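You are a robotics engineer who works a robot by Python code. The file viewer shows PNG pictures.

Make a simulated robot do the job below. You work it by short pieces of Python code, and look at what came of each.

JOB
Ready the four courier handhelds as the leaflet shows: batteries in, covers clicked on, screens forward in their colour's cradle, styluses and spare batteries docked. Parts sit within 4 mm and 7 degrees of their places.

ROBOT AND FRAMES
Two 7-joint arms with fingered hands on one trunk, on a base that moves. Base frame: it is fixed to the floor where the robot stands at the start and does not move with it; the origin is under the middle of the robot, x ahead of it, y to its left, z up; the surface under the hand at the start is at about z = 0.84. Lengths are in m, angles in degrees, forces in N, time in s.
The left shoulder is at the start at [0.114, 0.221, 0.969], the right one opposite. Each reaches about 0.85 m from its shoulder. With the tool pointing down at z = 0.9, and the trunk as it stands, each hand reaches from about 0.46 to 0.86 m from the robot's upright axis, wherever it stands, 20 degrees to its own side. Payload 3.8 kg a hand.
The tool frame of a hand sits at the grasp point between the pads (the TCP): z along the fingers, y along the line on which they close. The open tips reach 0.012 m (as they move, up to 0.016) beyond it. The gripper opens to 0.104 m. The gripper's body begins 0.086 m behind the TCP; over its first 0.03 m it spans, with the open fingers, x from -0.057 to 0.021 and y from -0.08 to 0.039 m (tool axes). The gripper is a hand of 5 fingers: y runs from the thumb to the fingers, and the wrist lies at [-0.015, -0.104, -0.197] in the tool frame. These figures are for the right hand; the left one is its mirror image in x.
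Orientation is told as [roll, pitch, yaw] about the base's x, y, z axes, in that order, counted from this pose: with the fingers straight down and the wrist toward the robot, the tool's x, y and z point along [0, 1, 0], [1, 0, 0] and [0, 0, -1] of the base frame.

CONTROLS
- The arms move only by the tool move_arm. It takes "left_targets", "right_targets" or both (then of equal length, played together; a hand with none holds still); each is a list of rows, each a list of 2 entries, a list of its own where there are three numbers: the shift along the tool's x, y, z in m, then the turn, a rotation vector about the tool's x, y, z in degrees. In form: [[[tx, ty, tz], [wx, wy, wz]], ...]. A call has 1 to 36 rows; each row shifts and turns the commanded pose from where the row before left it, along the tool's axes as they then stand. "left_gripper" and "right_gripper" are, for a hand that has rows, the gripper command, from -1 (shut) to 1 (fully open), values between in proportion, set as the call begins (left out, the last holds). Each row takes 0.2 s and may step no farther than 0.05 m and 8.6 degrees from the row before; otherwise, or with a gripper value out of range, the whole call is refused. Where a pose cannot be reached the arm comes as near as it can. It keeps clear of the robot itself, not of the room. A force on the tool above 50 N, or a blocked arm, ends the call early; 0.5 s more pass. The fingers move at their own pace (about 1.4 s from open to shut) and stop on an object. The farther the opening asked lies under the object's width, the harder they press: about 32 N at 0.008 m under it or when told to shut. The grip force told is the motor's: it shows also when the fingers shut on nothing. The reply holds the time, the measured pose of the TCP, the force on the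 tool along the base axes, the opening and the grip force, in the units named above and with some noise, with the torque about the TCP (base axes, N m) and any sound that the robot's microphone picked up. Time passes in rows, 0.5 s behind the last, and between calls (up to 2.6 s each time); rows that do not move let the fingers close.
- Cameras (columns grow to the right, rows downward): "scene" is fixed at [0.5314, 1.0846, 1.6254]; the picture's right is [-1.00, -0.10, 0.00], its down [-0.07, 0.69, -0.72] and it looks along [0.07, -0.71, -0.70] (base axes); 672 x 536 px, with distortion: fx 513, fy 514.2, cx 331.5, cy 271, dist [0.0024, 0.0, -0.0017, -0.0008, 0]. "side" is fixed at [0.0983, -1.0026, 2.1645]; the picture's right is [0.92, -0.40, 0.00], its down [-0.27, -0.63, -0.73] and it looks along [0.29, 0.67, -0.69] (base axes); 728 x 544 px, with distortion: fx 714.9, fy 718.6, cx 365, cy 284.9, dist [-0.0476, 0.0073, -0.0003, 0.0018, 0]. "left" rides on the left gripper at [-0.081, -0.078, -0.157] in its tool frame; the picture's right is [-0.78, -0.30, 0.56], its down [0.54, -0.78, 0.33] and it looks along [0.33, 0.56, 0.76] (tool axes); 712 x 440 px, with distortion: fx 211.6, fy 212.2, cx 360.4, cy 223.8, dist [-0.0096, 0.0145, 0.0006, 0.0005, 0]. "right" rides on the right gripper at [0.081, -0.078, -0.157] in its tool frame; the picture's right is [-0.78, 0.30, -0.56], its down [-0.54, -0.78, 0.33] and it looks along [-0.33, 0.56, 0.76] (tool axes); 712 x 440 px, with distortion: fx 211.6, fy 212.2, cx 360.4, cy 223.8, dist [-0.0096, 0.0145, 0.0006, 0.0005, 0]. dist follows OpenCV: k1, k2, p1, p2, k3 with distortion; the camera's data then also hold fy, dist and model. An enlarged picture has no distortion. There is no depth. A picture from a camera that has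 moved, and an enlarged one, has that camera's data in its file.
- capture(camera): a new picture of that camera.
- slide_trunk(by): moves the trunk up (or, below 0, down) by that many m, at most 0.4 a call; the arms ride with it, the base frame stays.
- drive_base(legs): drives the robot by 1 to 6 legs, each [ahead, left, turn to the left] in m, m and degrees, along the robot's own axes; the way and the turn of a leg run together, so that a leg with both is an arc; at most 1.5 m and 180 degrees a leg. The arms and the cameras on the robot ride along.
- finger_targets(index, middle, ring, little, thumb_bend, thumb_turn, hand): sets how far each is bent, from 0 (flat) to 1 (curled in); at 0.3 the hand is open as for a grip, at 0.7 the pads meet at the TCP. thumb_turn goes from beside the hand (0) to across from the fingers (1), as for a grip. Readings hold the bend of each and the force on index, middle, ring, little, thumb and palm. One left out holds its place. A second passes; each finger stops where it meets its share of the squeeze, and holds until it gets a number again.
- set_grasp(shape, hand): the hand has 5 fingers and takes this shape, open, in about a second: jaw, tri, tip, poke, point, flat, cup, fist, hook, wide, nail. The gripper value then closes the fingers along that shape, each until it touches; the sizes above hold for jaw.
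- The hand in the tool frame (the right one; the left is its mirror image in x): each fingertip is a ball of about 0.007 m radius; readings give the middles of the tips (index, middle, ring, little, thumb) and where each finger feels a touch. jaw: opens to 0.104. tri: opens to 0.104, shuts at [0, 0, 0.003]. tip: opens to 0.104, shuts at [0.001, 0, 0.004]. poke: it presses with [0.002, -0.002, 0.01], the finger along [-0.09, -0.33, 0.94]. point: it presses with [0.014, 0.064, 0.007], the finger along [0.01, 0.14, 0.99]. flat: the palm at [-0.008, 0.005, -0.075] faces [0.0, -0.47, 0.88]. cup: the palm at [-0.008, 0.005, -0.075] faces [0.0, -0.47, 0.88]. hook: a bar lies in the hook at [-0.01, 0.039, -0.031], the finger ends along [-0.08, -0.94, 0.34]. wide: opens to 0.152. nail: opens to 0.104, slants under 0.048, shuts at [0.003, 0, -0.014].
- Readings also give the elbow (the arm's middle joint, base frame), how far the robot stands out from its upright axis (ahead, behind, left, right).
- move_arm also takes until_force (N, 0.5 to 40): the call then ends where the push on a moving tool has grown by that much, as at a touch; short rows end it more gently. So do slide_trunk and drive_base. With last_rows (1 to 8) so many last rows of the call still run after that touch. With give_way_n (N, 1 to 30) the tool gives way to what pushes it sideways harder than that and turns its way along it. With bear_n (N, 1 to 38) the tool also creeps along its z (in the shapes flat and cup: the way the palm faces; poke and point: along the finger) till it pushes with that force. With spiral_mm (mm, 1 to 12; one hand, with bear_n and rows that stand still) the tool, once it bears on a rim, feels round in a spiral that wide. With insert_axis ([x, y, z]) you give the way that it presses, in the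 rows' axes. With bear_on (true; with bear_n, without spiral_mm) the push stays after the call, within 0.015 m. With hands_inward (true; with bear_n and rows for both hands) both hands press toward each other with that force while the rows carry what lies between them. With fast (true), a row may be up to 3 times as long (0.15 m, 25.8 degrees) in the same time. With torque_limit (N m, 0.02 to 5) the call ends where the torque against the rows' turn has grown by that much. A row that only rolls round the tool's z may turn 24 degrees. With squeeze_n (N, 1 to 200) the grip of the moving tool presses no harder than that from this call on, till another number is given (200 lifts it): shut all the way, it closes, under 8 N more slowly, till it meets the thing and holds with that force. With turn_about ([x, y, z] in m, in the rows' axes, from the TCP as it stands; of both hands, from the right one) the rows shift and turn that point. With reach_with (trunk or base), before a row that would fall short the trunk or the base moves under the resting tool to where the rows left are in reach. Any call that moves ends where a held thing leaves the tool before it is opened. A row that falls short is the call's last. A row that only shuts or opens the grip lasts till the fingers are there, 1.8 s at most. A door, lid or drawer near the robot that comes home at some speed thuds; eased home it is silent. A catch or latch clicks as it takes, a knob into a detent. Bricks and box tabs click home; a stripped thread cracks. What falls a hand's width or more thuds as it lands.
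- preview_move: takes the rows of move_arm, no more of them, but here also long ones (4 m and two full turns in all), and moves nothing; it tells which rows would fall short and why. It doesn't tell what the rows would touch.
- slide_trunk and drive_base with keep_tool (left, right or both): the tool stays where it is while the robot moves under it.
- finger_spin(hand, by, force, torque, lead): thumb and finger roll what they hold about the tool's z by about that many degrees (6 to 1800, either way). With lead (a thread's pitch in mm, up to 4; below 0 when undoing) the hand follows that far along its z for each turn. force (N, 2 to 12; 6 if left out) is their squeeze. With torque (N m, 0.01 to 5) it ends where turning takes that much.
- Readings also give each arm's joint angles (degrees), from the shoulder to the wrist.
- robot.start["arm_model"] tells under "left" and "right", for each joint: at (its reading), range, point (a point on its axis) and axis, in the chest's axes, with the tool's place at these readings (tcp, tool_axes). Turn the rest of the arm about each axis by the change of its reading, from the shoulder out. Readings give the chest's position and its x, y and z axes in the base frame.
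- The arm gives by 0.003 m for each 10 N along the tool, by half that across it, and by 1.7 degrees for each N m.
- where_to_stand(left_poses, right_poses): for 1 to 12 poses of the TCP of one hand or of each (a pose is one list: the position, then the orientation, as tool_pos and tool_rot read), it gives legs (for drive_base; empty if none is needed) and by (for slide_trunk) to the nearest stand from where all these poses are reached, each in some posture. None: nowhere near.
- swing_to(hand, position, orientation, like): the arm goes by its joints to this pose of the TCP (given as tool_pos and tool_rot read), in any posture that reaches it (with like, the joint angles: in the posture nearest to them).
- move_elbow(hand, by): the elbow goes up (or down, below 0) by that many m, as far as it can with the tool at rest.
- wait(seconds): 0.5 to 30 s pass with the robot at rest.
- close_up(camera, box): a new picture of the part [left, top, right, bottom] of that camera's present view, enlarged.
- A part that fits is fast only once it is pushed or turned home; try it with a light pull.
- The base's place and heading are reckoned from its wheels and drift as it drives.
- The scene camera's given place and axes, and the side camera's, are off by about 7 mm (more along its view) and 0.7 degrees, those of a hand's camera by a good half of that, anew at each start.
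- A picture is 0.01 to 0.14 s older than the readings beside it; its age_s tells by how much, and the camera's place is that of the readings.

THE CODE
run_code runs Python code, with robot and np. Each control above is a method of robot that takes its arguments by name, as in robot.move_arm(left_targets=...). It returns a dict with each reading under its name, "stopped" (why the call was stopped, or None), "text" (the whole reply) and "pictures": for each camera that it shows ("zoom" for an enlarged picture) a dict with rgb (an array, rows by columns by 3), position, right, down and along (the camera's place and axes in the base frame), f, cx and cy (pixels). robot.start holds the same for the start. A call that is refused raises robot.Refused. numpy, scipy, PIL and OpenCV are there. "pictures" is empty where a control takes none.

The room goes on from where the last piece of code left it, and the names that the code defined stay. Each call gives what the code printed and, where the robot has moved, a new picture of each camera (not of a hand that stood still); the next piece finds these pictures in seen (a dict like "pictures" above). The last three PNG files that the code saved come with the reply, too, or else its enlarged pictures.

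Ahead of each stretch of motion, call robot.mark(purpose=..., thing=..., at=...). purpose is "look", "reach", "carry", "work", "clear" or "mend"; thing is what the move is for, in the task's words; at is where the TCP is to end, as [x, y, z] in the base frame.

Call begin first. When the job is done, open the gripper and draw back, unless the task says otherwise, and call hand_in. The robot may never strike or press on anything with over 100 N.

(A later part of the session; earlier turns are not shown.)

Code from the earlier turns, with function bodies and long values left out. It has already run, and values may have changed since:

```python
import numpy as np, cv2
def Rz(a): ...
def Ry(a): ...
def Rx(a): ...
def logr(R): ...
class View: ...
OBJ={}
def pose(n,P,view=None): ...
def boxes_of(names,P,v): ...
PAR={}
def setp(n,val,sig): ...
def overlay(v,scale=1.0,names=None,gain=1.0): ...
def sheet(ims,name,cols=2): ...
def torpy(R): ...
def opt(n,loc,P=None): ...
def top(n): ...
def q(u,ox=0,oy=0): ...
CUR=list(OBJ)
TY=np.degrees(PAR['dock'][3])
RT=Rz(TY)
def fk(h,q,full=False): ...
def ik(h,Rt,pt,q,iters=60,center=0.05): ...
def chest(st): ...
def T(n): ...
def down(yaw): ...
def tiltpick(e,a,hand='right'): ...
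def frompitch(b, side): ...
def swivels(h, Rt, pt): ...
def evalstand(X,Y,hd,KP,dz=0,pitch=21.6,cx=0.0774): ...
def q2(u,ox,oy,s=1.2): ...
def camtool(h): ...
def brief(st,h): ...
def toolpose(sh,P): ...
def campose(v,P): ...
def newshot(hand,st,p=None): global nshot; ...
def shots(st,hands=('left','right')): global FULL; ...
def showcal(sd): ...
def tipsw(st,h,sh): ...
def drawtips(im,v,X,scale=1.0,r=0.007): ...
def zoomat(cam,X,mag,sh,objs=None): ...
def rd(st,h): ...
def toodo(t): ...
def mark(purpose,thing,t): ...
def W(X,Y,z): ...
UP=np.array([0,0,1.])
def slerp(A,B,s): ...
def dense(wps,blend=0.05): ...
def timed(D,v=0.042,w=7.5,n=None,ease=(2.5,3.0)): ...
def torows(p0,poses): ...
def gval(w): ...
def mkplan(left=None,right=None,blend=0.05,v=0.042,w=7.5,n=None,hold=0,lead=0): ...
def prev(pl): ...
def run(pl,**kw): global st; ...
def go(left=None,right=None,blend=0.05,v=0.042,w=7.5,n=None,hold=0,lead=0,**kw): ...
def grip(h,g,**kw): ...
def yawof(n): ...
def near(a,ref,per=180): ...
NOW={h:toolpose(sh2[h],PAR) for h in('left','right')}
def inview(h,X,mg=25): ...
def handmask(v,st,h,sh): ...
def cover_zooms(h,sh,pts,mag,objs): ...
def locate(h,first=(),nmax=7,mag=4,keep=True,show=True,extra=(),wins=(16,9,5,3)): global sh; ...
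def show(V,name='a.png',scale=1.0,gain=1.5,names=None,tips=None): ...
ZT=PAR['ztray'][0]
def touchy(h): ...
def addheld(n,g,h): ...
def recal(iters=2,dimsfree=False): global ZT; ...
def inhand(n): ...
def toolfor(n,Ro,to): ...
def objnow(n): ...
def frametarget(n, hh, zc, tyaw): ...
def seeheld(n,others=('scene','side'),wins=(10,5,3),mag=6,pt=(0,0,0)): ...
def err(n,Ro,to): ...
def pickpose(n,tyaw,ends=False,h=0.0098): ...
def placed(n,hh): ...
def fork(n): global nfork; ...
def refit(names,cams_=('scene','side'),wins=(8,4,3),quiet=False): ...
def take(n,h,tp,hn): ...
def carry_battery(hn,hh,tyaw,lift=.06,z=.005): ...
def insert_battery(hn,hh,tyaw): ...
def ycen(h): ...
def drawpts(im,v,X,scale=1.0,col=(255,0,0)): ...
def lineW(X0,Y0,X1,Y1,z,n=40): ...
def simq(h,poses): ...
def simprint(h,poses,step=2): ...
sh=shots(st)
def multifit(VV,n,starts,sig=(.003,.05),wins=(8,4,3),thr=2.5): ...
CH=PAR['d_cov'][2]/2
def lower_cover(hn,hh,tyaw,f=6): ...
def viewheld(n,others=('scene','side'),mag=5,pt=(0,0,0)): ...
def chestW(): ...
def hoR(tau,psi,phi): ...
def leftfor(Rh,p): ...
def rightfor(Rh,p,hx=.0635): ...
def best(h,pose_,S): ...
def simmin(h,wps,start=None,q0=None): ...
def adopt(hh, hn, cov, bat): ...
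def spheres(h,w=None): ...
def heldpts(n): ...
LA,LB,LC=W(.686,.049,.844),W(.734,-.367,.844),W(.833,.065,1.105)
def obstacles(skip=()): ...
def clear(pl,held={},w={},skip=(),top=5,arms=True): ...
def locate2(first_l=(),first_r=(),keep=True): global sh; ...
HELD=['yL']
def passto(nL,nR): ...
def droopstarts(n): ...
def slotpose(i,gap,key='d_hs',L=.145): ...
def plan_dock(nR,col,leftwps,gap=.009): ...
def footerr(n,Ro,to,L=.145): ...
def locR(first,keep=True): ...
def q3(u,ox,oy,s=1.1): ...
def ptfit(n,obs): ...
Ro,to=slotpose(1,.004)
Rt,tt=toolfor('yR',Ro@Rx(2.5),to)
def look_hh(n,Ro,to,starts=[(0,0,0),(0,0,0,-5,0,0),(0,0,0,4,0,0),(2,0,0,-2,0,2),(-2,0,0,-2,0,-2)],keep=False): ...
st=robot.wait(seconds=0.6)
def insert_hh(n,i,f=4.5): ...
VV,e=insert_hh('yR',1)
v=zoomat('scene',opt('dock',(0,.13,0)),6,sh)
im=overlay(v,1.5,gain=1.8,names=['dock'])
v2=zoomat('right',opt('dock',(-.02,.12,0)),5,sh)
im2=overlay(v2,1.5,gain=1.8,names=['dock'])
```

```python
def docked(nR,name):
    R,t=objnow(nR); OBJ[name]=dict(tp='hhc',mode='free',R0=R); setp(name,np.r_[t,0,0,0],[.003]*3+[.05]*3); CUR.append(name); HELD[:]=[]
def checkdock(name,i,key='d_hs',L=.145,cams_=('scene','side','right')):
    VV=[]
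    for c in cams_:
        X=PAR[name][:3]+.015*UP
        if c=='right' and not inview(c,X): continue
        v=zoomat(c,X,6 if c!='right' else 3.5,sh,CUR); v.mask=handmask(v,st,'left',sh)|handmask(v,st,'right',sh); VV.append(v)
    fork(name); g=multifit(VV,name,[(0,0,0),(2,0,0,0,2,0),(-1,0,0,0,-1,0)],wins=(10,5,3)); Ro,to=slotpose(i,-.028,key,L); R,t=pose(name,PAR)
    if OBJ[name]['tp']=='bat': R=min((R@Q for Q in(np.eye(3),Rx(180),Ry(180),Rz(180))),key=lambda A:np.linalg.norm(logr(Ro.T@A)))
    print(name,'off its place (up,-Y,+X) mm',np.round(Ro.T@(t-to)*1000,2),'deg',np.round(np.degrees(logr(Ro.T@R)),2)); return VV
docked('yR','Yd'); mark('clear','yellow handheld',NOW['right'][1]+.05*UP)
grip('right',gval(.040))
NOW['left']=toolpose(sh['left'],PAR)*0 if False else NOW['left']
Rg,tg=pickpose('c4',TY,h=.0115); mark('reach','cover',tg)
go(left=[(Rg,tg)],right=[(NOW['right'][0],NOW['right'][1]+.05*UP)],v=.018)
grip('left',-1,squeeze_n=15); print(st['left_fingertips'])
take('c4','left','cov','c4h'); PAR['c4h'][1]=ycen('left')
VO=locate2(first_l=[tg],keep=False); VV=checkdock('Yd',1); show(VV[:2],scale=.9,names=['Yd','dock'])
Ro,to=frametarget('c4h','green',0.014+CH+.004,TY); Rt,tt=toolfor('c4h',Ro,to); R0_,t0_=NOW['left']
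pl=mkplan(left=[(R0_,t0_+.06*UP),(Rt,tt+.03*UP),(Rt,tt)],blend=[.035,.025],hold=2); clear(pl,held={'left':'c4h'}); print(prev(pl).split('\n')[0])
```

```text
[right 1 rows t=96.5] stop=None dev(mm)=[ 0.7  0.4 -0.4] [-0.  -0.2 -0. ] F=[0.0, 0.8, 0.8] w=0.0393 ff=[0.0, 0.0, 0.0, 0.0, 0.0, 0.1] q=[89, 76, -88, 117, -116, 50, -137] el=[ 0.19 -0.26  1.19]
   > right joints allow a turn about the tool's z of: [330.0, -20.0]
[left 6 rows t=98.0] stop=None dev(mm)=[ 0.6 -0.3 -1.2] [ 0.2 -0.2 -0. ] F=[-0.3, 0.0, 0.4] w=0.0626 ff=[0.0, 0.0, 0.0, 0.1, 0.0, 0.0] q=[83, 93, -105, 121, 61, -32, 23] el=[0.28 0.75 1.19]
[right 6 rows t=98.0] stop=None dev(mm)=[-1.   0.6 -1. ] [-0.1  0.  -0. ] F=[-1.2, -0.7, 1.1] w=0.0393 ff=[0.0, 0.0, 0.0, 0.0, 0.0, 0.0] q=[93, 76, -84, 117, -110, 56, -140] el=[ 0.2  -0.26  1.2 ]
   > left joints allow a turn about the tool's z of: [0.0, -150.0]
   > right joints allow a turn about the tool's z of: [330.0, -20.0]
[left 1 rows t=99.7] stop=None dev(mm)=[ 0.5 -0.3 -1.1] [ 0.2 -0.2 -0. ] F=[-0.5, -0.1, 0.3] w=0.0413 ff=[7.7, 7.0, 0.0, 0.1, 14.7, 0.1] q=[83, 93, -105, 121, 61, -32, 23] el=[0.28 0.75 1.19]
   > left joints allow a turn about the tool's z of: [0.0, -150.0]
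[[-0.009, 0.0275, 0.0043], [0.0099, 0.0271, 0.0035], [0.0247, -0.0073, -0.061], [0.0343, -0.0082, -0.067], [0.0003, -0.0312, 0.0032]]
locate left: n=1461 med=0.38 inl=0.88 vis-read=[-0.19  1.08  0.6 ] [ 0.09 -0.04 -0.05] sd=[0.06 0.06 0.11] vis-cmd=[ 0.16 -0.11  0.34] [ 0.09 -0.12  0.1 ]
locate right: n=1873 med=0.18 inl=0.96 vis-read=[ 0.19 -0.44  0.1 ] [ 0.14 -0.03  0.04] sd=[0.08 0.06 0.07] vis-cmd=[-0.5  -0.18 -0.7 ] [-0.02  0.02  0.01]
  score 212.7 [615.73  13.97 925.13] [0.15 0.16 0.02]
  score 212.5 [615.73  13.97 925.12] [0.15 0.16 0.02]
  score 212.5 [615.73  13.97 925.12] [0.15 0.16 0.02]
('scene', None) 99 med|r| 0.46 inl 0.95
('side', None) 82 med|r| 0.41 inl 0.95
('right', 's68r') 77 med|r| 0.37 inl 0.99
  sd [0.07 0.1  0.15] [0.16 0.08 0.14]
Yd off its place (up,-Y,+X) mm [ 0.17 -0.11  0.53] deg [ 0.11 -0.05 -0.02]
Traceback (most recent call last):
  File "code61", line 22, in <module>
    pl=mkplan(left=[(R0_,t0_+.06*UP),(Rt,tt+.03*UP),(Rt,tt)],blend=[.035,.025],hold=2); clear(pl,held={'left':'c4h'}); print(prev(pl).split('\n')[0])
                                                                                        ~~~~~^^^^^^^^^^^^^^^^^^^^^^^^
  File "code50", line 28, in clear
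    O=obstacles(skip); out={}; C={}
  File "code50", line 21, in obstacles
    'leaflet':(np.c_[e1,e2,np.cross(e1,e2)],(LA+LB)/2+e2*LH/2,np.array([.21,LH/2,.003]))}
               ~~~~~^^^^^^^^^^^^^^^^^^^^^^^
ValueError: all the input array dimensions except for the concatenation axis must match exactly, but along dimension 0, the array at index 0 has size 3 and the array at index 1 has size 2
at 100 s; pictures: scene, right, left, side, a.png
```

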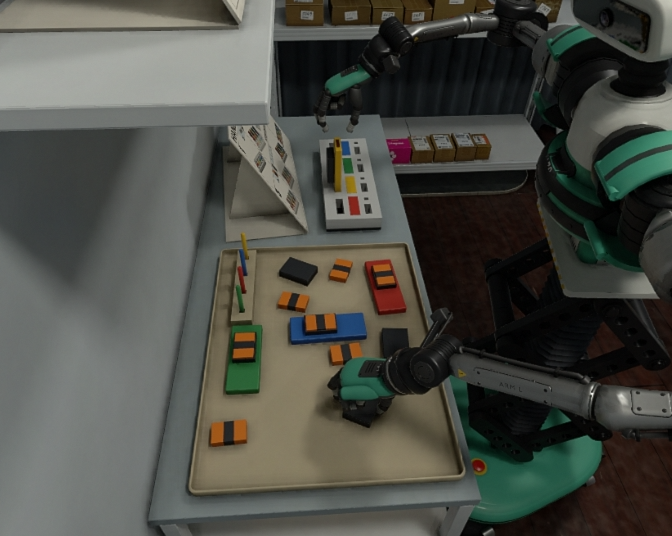

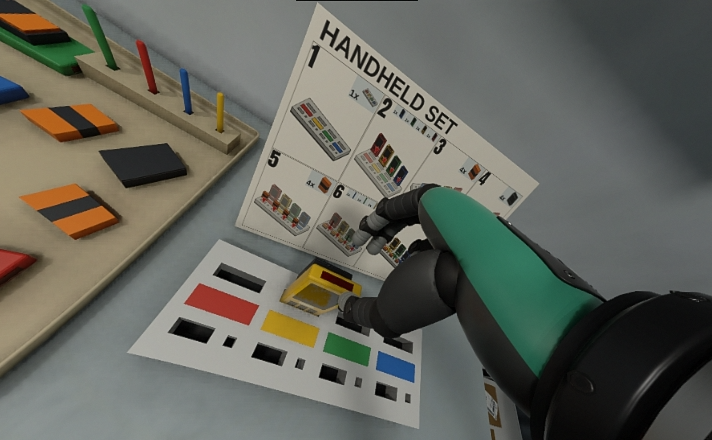

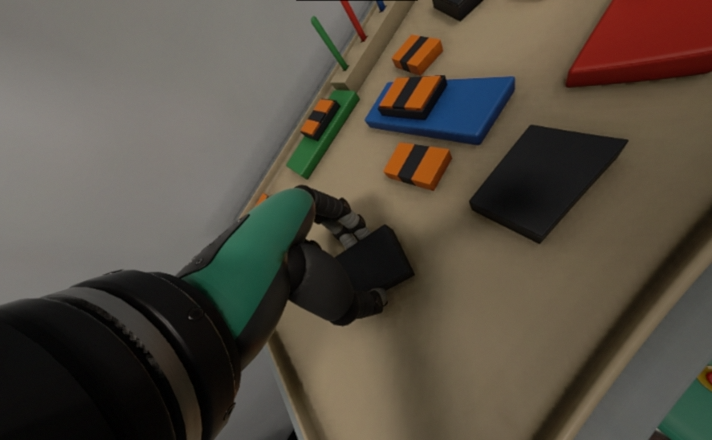

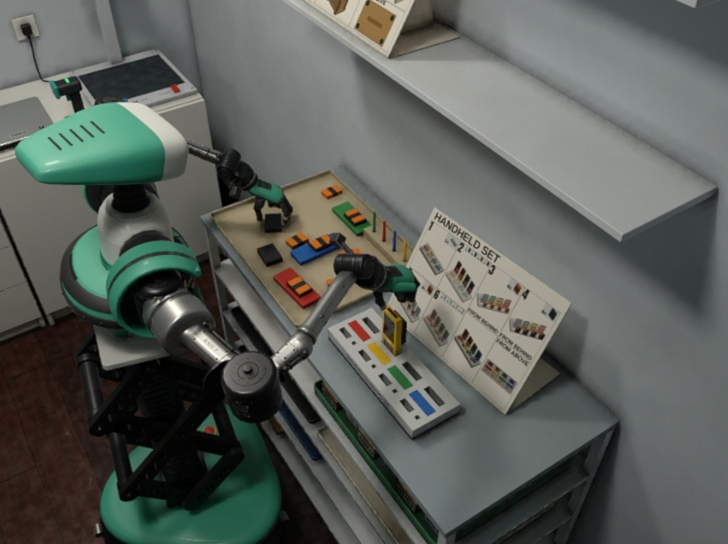

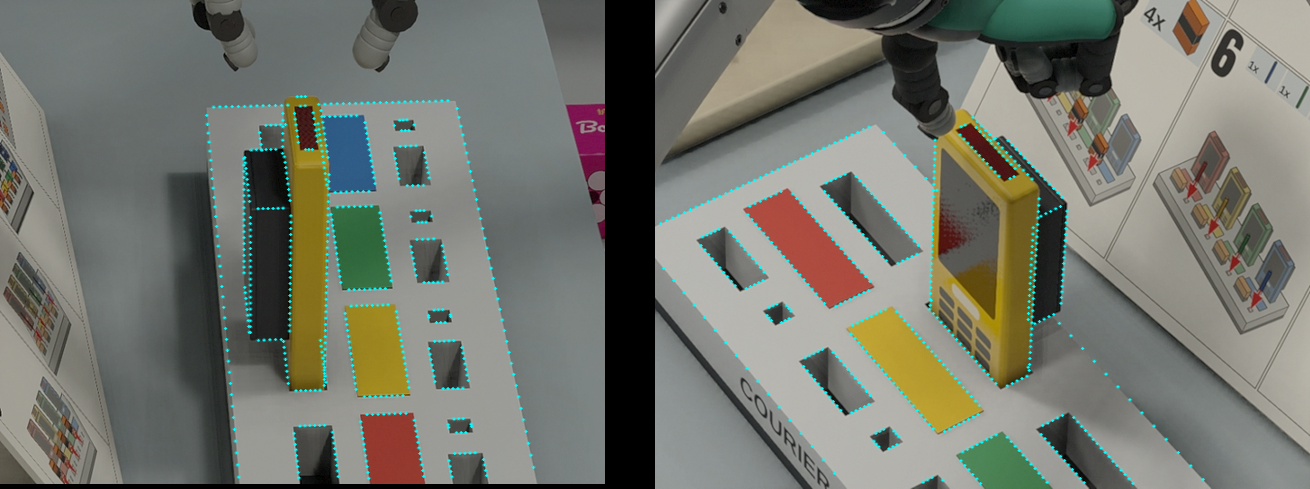

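```python
_a=(LB-LA)/np.linalg.norm(LB-LA); _b=LC-LA; _b-=_a*(_b@_a); _h=np.linalg.norm(_b); _b/=_h
LEAF=(np.c_[_a,_b,np.cross(_a,_b)],(LA+LB)/2+_b*_h/2,np.array([.21,_h/2,.003]))
def obstacles(skip=()):
    O={'table':(RT,W(.69,.08,ZT-.4),np.array([.25,.6,.4])),'wall':(RT,W(1.44,0,1),np.array([.5,2,2])),'shelf':(RT,W(.83,.08,1.47),np.array([.116,.6,.012])),'leaflet':LEAF}
    for k,(X,Y,a,b) in dict(rimN=(.4625,.382,.003,.27),rimF=(.882,.382,.003,.27),rimL=(.672,.652,.21,.003),rimR=(.672,.113,.21,.003)).items(): O[k]=(RT,W(X,Y,ZT+.007),np.array([a,b,.007]))
    for n in CUR:
        if n in skip or OBJ[n]['mode']=='held': continue
        for i,b in enumerate(boxes_of([n],PAR,None)): O[n+('' if i==0 else f'.{i}')]=b
    return O
CSTARTS=[(x,y,0,0,0,a) for x in(-1,1) for y in(-1.2,0,1.2) for a in(-1.5,1.5)]
def carry_cover(hn,hh,tyaw,via=None):
    Ro,to=frametarget(hn,hh,0.014+CH+.004,tyaw); Rt,tt=toolfor(hn,Ro,to); R0_,t0_=NOW['left']
    pl=mkplan(left=[(R0_,t0_+.06*UP)]+(via or [])+[(Rt,tt+.03*UP),(Rt,tt)],blend=.03,hold=2); clear(pl,held={'left':hn}); p=prev(pl); print(p.split('\n')[0])
    if not p.startswith('every'): raise Exception('not in reach')
    mark('carry','cover',tt-.018*UP); run(pl); print(st['left_fingertips'])
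    V=locate('left',first=[to]); VV=viewheld(hn); g=multifit(VV,hn,CSTARTS); err(hn,Ro,to); show(VV[:2],scale=1.2,gain=2.0,names=[hn,hh])
carry_cover('c4h','green',TY)
```

```text
clearance: l/bg held 4mm@9; l/green held 7mm@9; l/table held 13mm@0; l/hold held 28mm@9; l/rimF hand1 38mm@9
every row is in reach
[left 12 rows t=102.3] stop=None dev(mm)=[ 0.2  0.4 -0.9] [-0.   0.2 -0.2] F=[-0.4, 0.3, -0.1] w=0.0412 ff=[7.7, 7.4, 0.1, 0.1, 15.0, 0.1] q=[88, 46, -97, 81, 55, -53, 58] el=[0.46 0.62 1.17]
   > left joints allow a turn about the tool's z of: [80.0, -90.0]
[[-0.009, 0.0275, 0.0043], [0.0099, 0.0271, 0.0035], [0.0247, -0.0039, -0.0656], [0.0368, -0.0053, -0.071], [0.0003, -0.0312, 0.0032]]
locate left: n=426 med=0.43 inl=0.88 vis-read=[-0.33 -0.36  0.15] [-0.11 -0.04  0.03] sd=[0.09 0.03 0.17] vis-cmd=[-0.18 -0.71 -0.44] [ 0.03  0.1  -0.33]
  score 98.1 [ 0.08 -1.53  6.34] [0.39 0.07 0.09]
  score 98.0 [ 0.09 -1.52  6.35] [0.38 0.04 0.12]
  score 97.9 [ 0.08 -1.52  6.34] [0.38 0.05 0.11]
  score 93.6 [-0.09 -1.52  6.35] [ 0.72  0.58 -0.25]
('left', 's69l') 77 med|r| 0.39 inl 0.86
('scene', None) 43 med|r| 0.21 inl 0.95
('side', None) 32 med|r| 0.53 inl 0.88
  sd [0.07 0.1  0.15] [0.43 0.37 0.19]
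part-target in target axes: mm [-0.58 -0.12 -0.65] deg [ 0.48  0.02 -0.24]
at 102 s; pictures: scene, left, side, a.png
```

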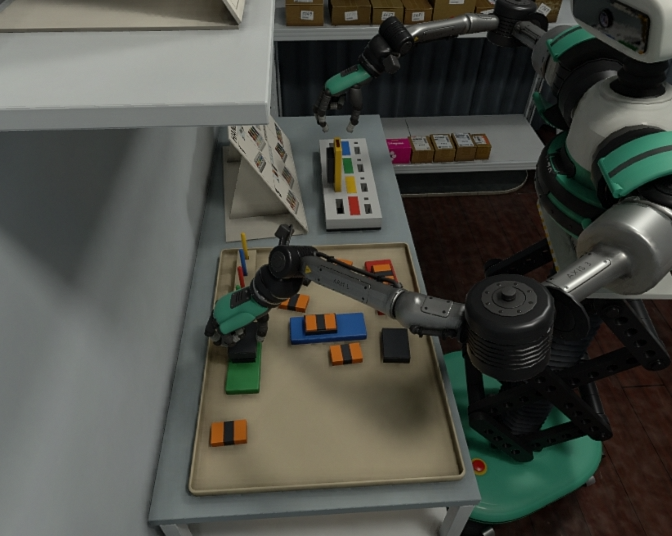

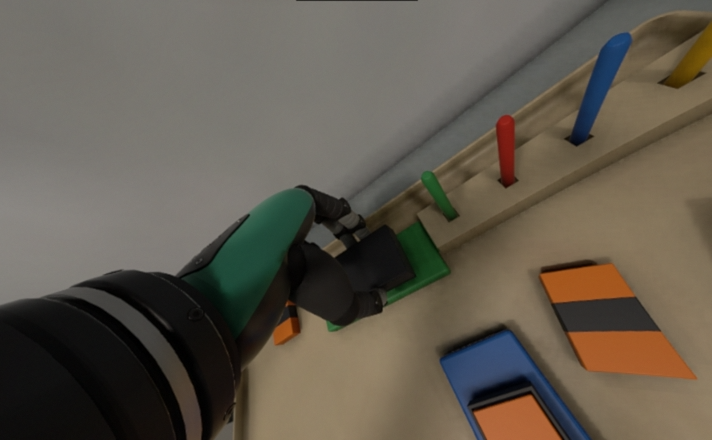

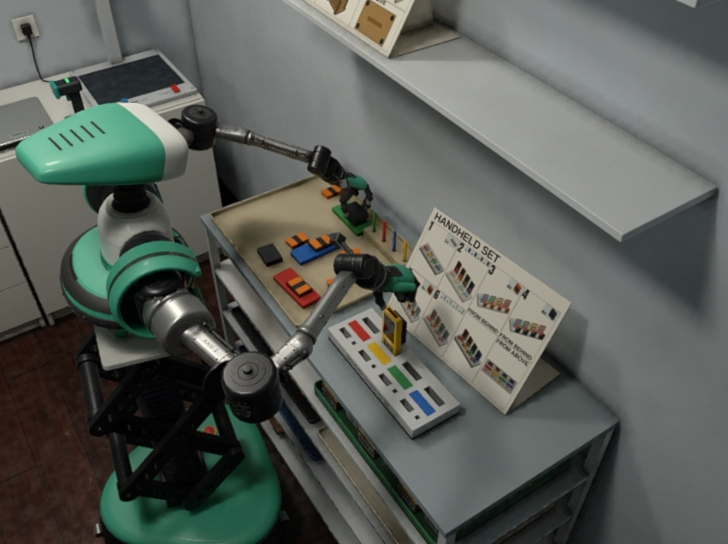

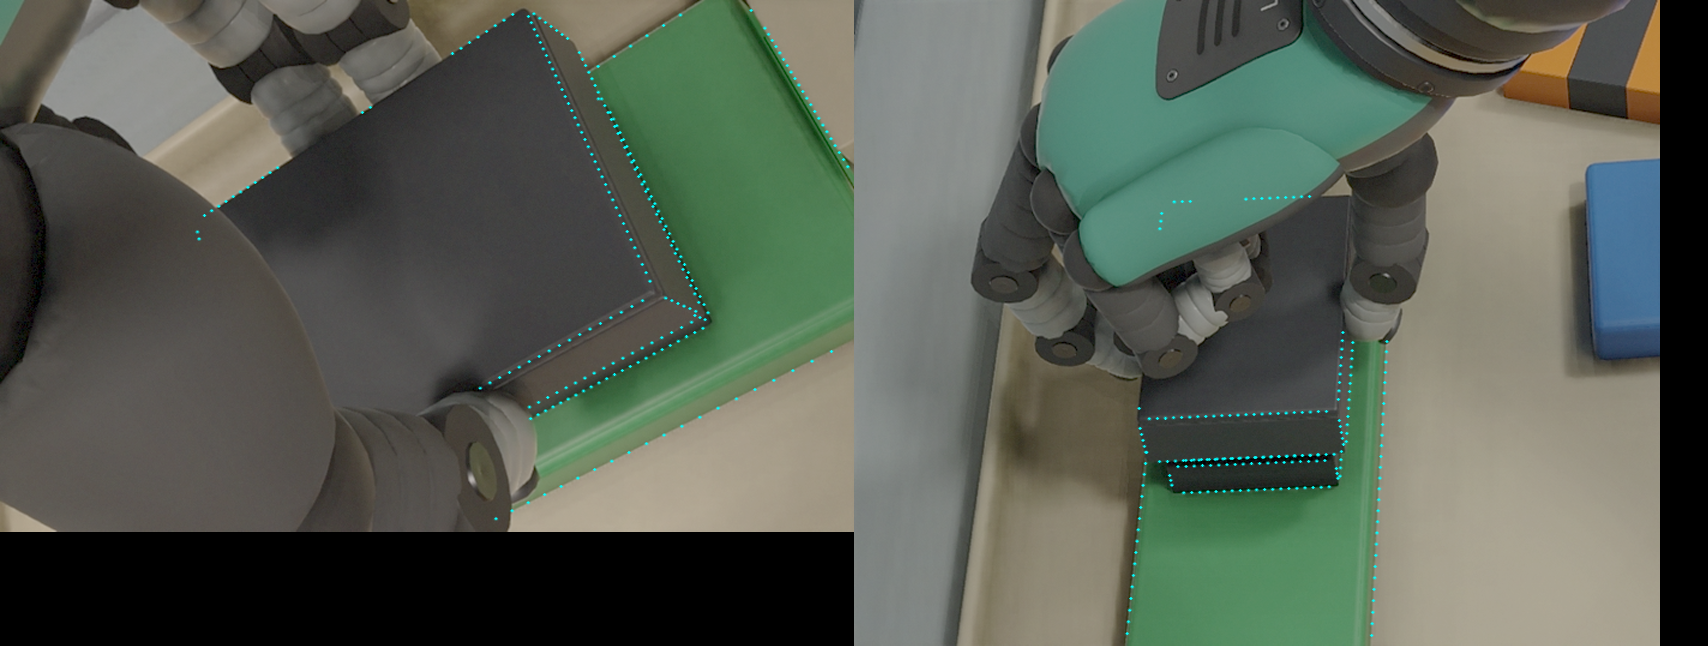

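```python
def press_and_lift(hn,hh,bat,nL,tyaw,side=np.zeros(3)):
    Ro,to=lower_cover(hn,hh,tyaw,f=9); snapped='snap' in st['text'] or 'click' in st['text']
    VV=viewheld(hn); g=multifit(VV,hn,[(0,0,0),(0,0,-1)],wins=(5,3)); err(hn,Ro,to)
    if not snapped: show(VV,gain=2.0,names=[hn,hh]); return False
    adopt(hh,nL,hn,bat); HELD[:]=[nL]
    R0_,t0_=NOW['left']; mark('work','cover (light pull to check it holds)',t0_+.015*UP)
    run({'left':[(R0_,t0_+z*UP+side*max(0,z-.004)/.012) for z in(.002,.005,.010,.016,.016,.016)]})
    V=locate('left',first=[to],keep=False); VV=viewheld(nL,mag=3.5); g=multifit(VV,nL,[(0,0,0),(0,0,2),(0,0,14)],wins=(8,5,3)); show(VV,scale=.9,gain=1.8,names=[nL]); return True
ok=press_and_lift('c4h','green','bg','gL',TY,side=W(0,.003,0))
```

```text
[left 11 rows t=104.8] stop=None dev(mm)=[0.2 0.4 2.1] [0.  0.1 0.3] F=[-0.6, -0.4, 2.5] w=0.041 ff=[7.5, 7.6, 0.0, 0.0, 15.2, 0.1] q=[86, 45, -98, 80, 53, -52, 60] el=[0.46 0.62 1.16]
   > left joints allow a turn about the tool's z of: [80.0, -90.0]
   > heard: snap
locate left: n=385 med=0.48 inl=0.95 vis-read=[-0.27  0.12 -0.01] [-0.12 -0.08  0.06] sd=[0.08 0.02 0.17] vis-cmd=[ 0.03 -0.03 -0.05] [-0.04 -0.2  -0.05]
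part-target in target axes: mm [ 0.29 -0.25  0.  ] deg [-0.1   0.04  0.23]
  score 103.3 [ 0.08 -1.51  6.2 ] [0.45 0.36 0.14]
  score 103.1 [ 0.08 -1.51  6.2 ] [0.45 0.36 0.14]
('left', 's71l') 85 med|r| 0.29 inl 0.94
('scene', None) 42 med|r| 0.47 inl 0.93
('side', None) 33 med|r| 0.42 inl 0.94
  sd [0.07 0.1  0.16] [0.44 0.37 0.19]
part-target in target axes: mm [ 0.28 -0.26  0.15] deg [-0.05  0.33  0.27]
[left 6 rows t=106.1] stop=None dev(mm)=[-1.2 -0.7 -2.7] [-0.1  0.2 -0. ] F=[-0.5, 0.2, -2.6] w=0.0406 ff=[7.7, 6.9, 0.1, 0.0, 14.7, 0.0] q=[87, 47, -97, 82, 54, -53, 59] el=[0.46 0.62 1.16]
   > left joints allow a turn about the tool's z of: [80.0, -90.0]
locate left: n=339 med=0.40 inl=0.96 vis-read=[ 0.11  0.95 -0.19] [-0.07  0.07 -0.01] sd=[0.11 0.03 0.15] vis-cmd=[-0.53 -0.04 -2.44] [0.01 0.12 0.02]
  score 210.8 [13.38 -1.3  24.13] [-0.06 -1.85  0.02]
  score 210.6 [13.38 -1.3  24.14] [-0.06 -1.84  0.02]
  score 48.2 [13.35 -1.54 36.03] [ 2.13 -1.03 -0.84]
('left', 's73l') 116 med|r| 0.35 inl 0.95
('scene', None) 97 med|r| 0.43 inl 0.95
('side', None) 68 med|r| 0.32 inl 0.96
  sd [0.08 0.06 0.12] [0.29 0.17 0.08]
at 106 s; pictures: scene, left, side, a.png
```

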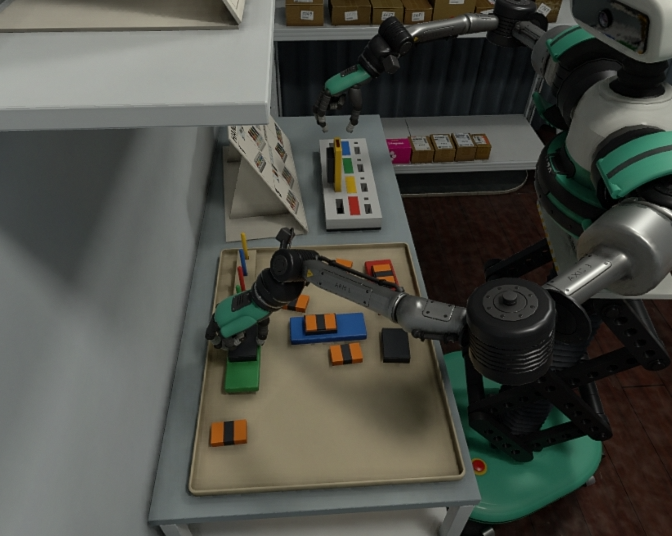

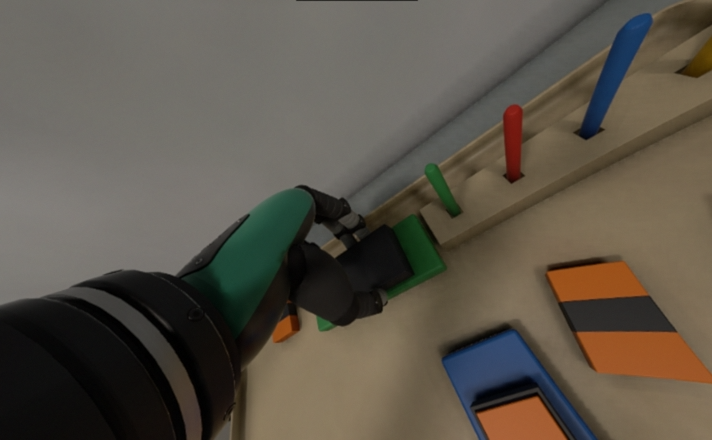

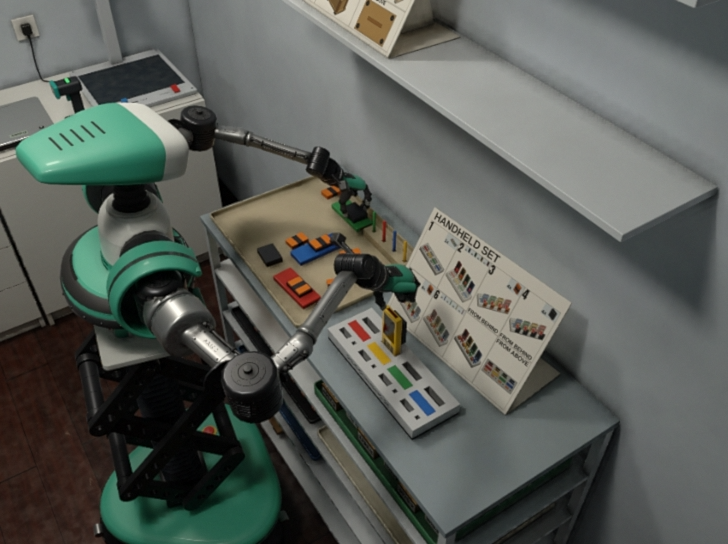

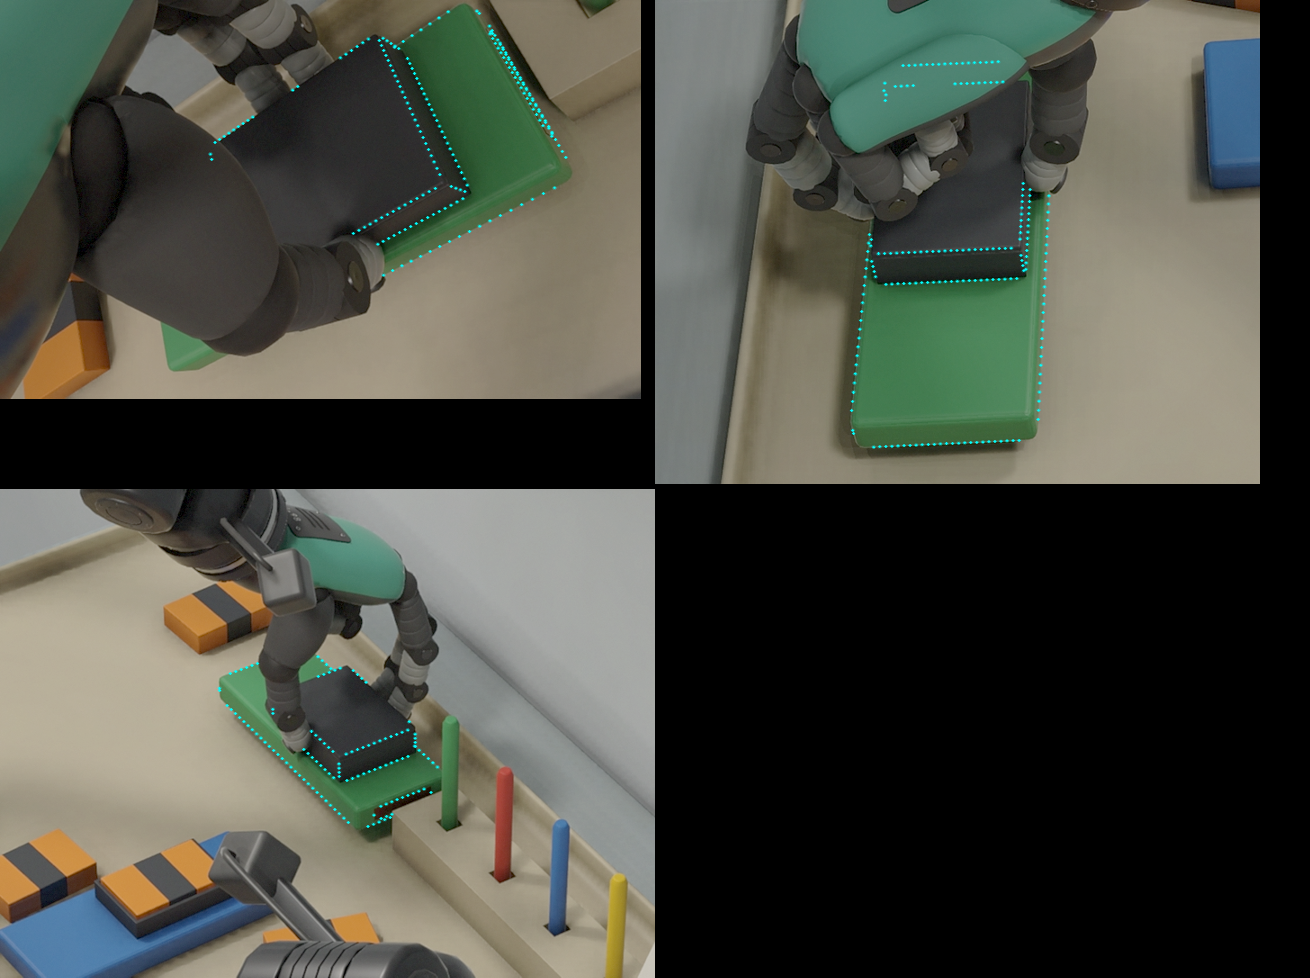

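```python
RHO=hoR(47,-40,12); PHO=W(.655,.25,1.02)
def to_handover(nL,via,name,rvia=[]):
    LHO=toolfor(nL,RHO,PHO); RG=rightfor(RHO,PHO); RPRE=(RG[0],RG[1]+RHO[:,0]*.036); R0_,t0_=NOW['left']
    pl=mkplan(left=[(slerp(R0_,LHO[0],s),t0_+d) for s,d in via]+[LHO],right=rvia+[RPRE],blend=.05,hold=1)
    clear(pl,held={'left':nL},w={'right':.044},top=7); simprint('right',pl['right'][-1:]); p=prev(pl); print(p.split('\n')[0]); return pl,p.startswith('every'),LHO
def at_handover(pl,nL,LHO,name):
    mark('carry',name,LHO[1]); run(pl,right_gripper=gval(.044))
    VO=locate2(); VV=viewheld(nL,others=('right','scene','side'),mag=3.5)
    v=zoomat('right',objnow(nL)[1]+RHO[:,0]*.03,3.5,sh,CUR+HELD); v.mask=handmask(v,st,'left',sh)|handmask(v,st,'right',sh); VV[1]=v
    g=multifit(VV,nL,[(0,0,0),(0,0,0,0,0,2),(0,0,0,0,1.5,1.5)],wins=(10,5,3)); err(nL,RHO,PHO); show(VV[:2],scale=.9,gain=1.6,names=[nL],tips='right')
pl,ok,LHO=to_handover('gL',[(.05,W(-.045,.012,.065))],'green handheld')
if ok: at_handover(pl,'gL',LHO,'green handheld')
```

```text
clearance: l/hold held 8mm@0; l/table held 22mm@0; lr 68-8 26mm@11; l/sg held 32mm@0; r/Yd hand8 35mm@0; l/rimF held 46mm@0; l/blue held 49mm@1
0 [  98   57 -100  118  -89    2 -171] err 0.0003 mg 1 el [ 0.29 -0.23  1.2 ] wr [0.51 0.01 1.16]
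every row is in reach
[left 13 rows t=109.2] stop=None dev(mm)=[ 0.5  0.1 -0. ] [-0.2 -0.1 -0.1] F=[0.2, 0.9, -2.0] w=0.0406 ff=[7.4, 7.6, 0.0, 0.0, 14.7, 0.0] q=[85, 50, -78, 87, 119, -61, 18] el=[0.45 0.63 1.17]
[right 13 rows t=109.2] stop=None dev(mm)=[-1.6 -1.1  1. ] [-0.1  0.2  0.2] F=[0.6, 0.5, 0.1] w=0.0424 ff=[0.0, 0.0, 0.1, 0.0, 0.1, 0.0] q=[91, 57, -92, 118, -89, 6, -174] el=[ 0.28 -0.22  1.19]
   > left joints allow a turn about the tool's z of: [90.0, -120.0]
   > right joints allow a turn about the tool's z of: [0.0, 0.0]
locate left: n=792 med=0.34 inl=0.87 vis-read=[-0.4   0.04  0.47] [ 0.11  0.06 -0.02] sd=[0.3  0.23 0.22] vis-cmd=[ 0.03 -0.04  0.89] [-0.08 -0.06 -0.19]
locate right: n=1019 med=0.20 inl=0.95 vis-read=[ 0.93  1.42 -0.31] [-0.05 -0.    0.04] sd=[0.24 0.2  0.17] vis-cmd=[-1.11  0.84  0.66] [-0.12  0.13  0.09]
  score 210.0 [14.33 -1.41 23.68] [ 0.11 -0.39 -0.25]
  score 209.2 [14.34 -1.42 23.68] [ 0.1  -0.39 -0.25]
  score 209.2 [14.33 -1.41 23.68] [ 0.11 -0.39 -0.25]
('left', 's75l') 111 med|r| 0.50 inl 0.89
('right', 's76r') 64 med|r| 0.30 inl 0.80
('scene', None) 115 med|r| 0.52 inl 0.82
('side', None) 12 med|r| 0.68 inl 0.83
  sd [0.05 0.07 0.08] [0.21 0.07 0.08]
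part-target in target axes: mm [-0.28 -0.24  1.07] deg [ 0.09  1.45 -0.47]
at 109 s; pictures: scene, right, left, side, a.png
```

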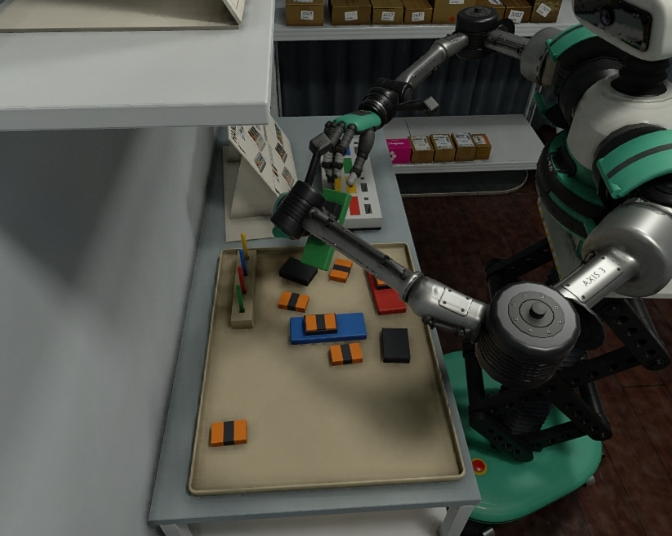

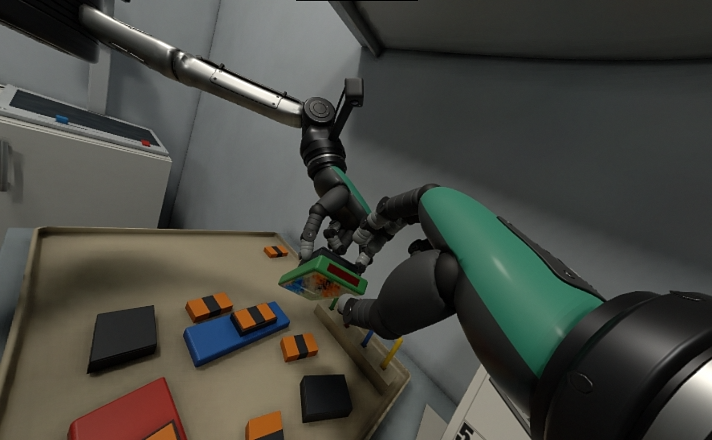

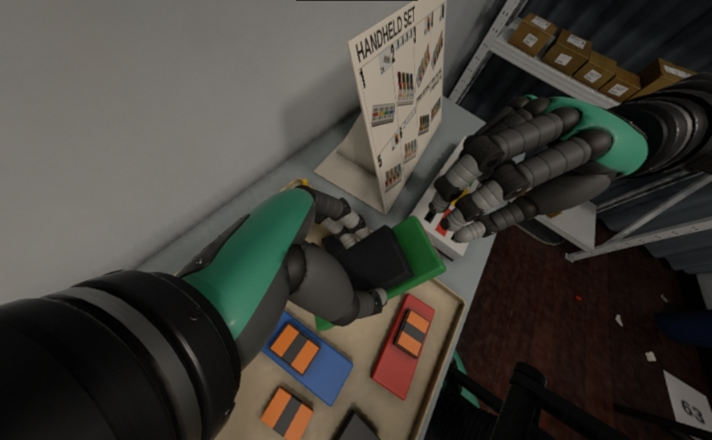

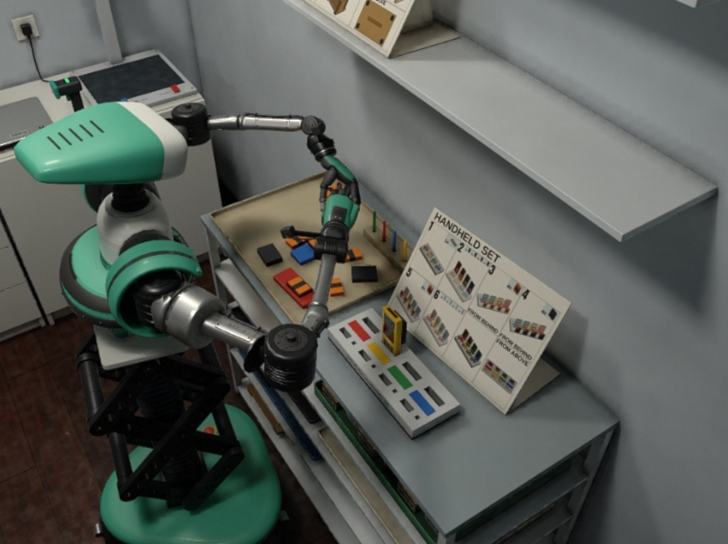

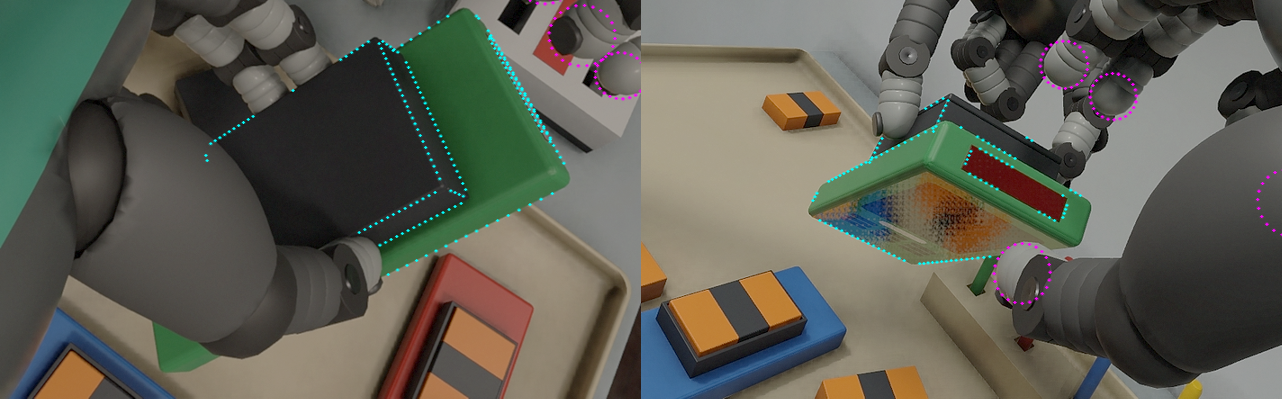

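```python
def engage(nL,nR,name,sq=16):
    Rh_,ph_=objnow(nL); RG=rightfor(Rh_,ph_,.0628)
    pl=mkplan(right=[(RG[0],RG[1]+Rh_[:,0]*.02),RG],v=.014,blend=.012); p=prev(pl); print(p.split('\n')[0]); simprint('right',pl['right'][-1:])
    o=simq('right',pl['right'])
    if p.startswith('every') and o[-1][2]>2: mark('reach',name,RG[1]); run(pl)
    else:
        Rt,tt=NOW['right']; Rh2=np.c_[-Rt[:,2],-Rt[:,0],Rt[:,1]]; L2=toolfor(nL,Rh2,tt-Rh2[:,0]*.0628)
        mark('carry',name,L2[1]); go(left=[(L2[0],L2[1]-Rh2[:,0]*.02),L2],v=.014,blend=.012)
    run({'right':[NOW['right']]*3},right_gripper=-1,squeeze_n=sq); print(st['right_fingertips'],st['right_finger forces'],st['left_contact_force'])
    VO=locate2(keep=False); VV=viewheld(nL,others=('right','scene','side'),mag=3.5); g=multifit(VV,nL,[(0,0,0),(0,0,0,0,0,1.5),(0,0,0,0,0,-1.5)],wins=(8,5,3)); show(VV[:2],scale=.8,gain=1.6,names=[nL],tips='right')
    Rh_,ph_=objnow(nL); d=NOW['right'][0].T@(ph_-NOW['right'][1]); print('in right',d*1000); passto(nL,nR); return d
d=engage('gL','gR','green handheld')
```

```text
every row is in reach
0 [  76   52  -82  115 -117    7 -155] err 0.0000 mg 17 el [ 0.3  -0.21  1.14] wr [0.52 0.03 1.13]
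[right 6 rows t=110.8] stop=None dev(mm)=[ 0.5 -0.8  1.4] [0.2 0.1 0. ] F=[0.0, -0.5, -0.3] w=0.0424 ff=[0.1, 0.0, 0.0, 0.1, 0.0, 0.0] q=[79, 52, -84, 115, -116, 6, -154] el=[ 0.3  -0.21  1.15]
   > right joints allow a turn about the tool's z of: [0.0, 0.0]
[right 3 rows t=112.9] stop=None dev(mm)=[ 0.5 -1.1  2.1] [0.3 0.1 0.1] F=[-0.8, 0.2, 0.7] w=0.0093 ff=[8.8, 7.7, 0.1, 0.0, 16.2, 0.0] q=[79, 52, -84, 115, -116, 6, -154] el=[ 0.3  -0.21  1.15]
   > right joints allow a turn about the tool's z of: [0.0, 0.0]
[[0.0088, 0.0112, 0.004], [-0.009, 0.0129, 0.0038], [-0.0249, -0.0076, -0.0608], [-0.0361, -0.007, -0.0668], [-0.0002, -0.0129, 0.0025]] [8.8, 7.7, 0.1, 0.0, 16.2, 0.0] [-0.4, -1.3, -1.9]
locate left: n=842 med=0.31 inl=0.86 vis-read=[ 0.11  0.13 -0.88] [ 0.05  0.13 -0.01] sd=[0.33 0.26 0.23] vis-cmd=[ 0.42 -0.19 -0.17] [ 0.03 -0.07 -0.01]
locate right: n=1127 med=0.20 inl=0.96 vis-read=[ 0.65  1.   -0.82] [-0.02  0.04  0.02] sd=[0.19 0.15 0.13] vis-cmd=[ 1.23 -0.72  1.11] [0.31 0.13 0.11]
  score 176.8 [13.85 -1.43 23.86] [ 0.09 -1.6  -0.07]
  score 175.3 [13.95 -1.49 23.79] [ 0.02 -1.65 -0.16]
  score 175.2 [13.94 -1.47 23.81] [ 0.04 -1.64 -0.13]
('left', 's77l') 70 med|r| 0.56 inl 0.81
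('right', 's78r') 79 med|r| 0.25 inl 0.81
('scene', None) 90 med|r| 0.27 inl 0.87
('side', None) 11 med|r| 0.90 inl 0.55
  sd [0.09 0.05 0.05] [0.13 0.04 0.06]
in right [ 0.3475 -1.3522 63.4131]
at 113 s; pictures: scene, right, side, a.png
```

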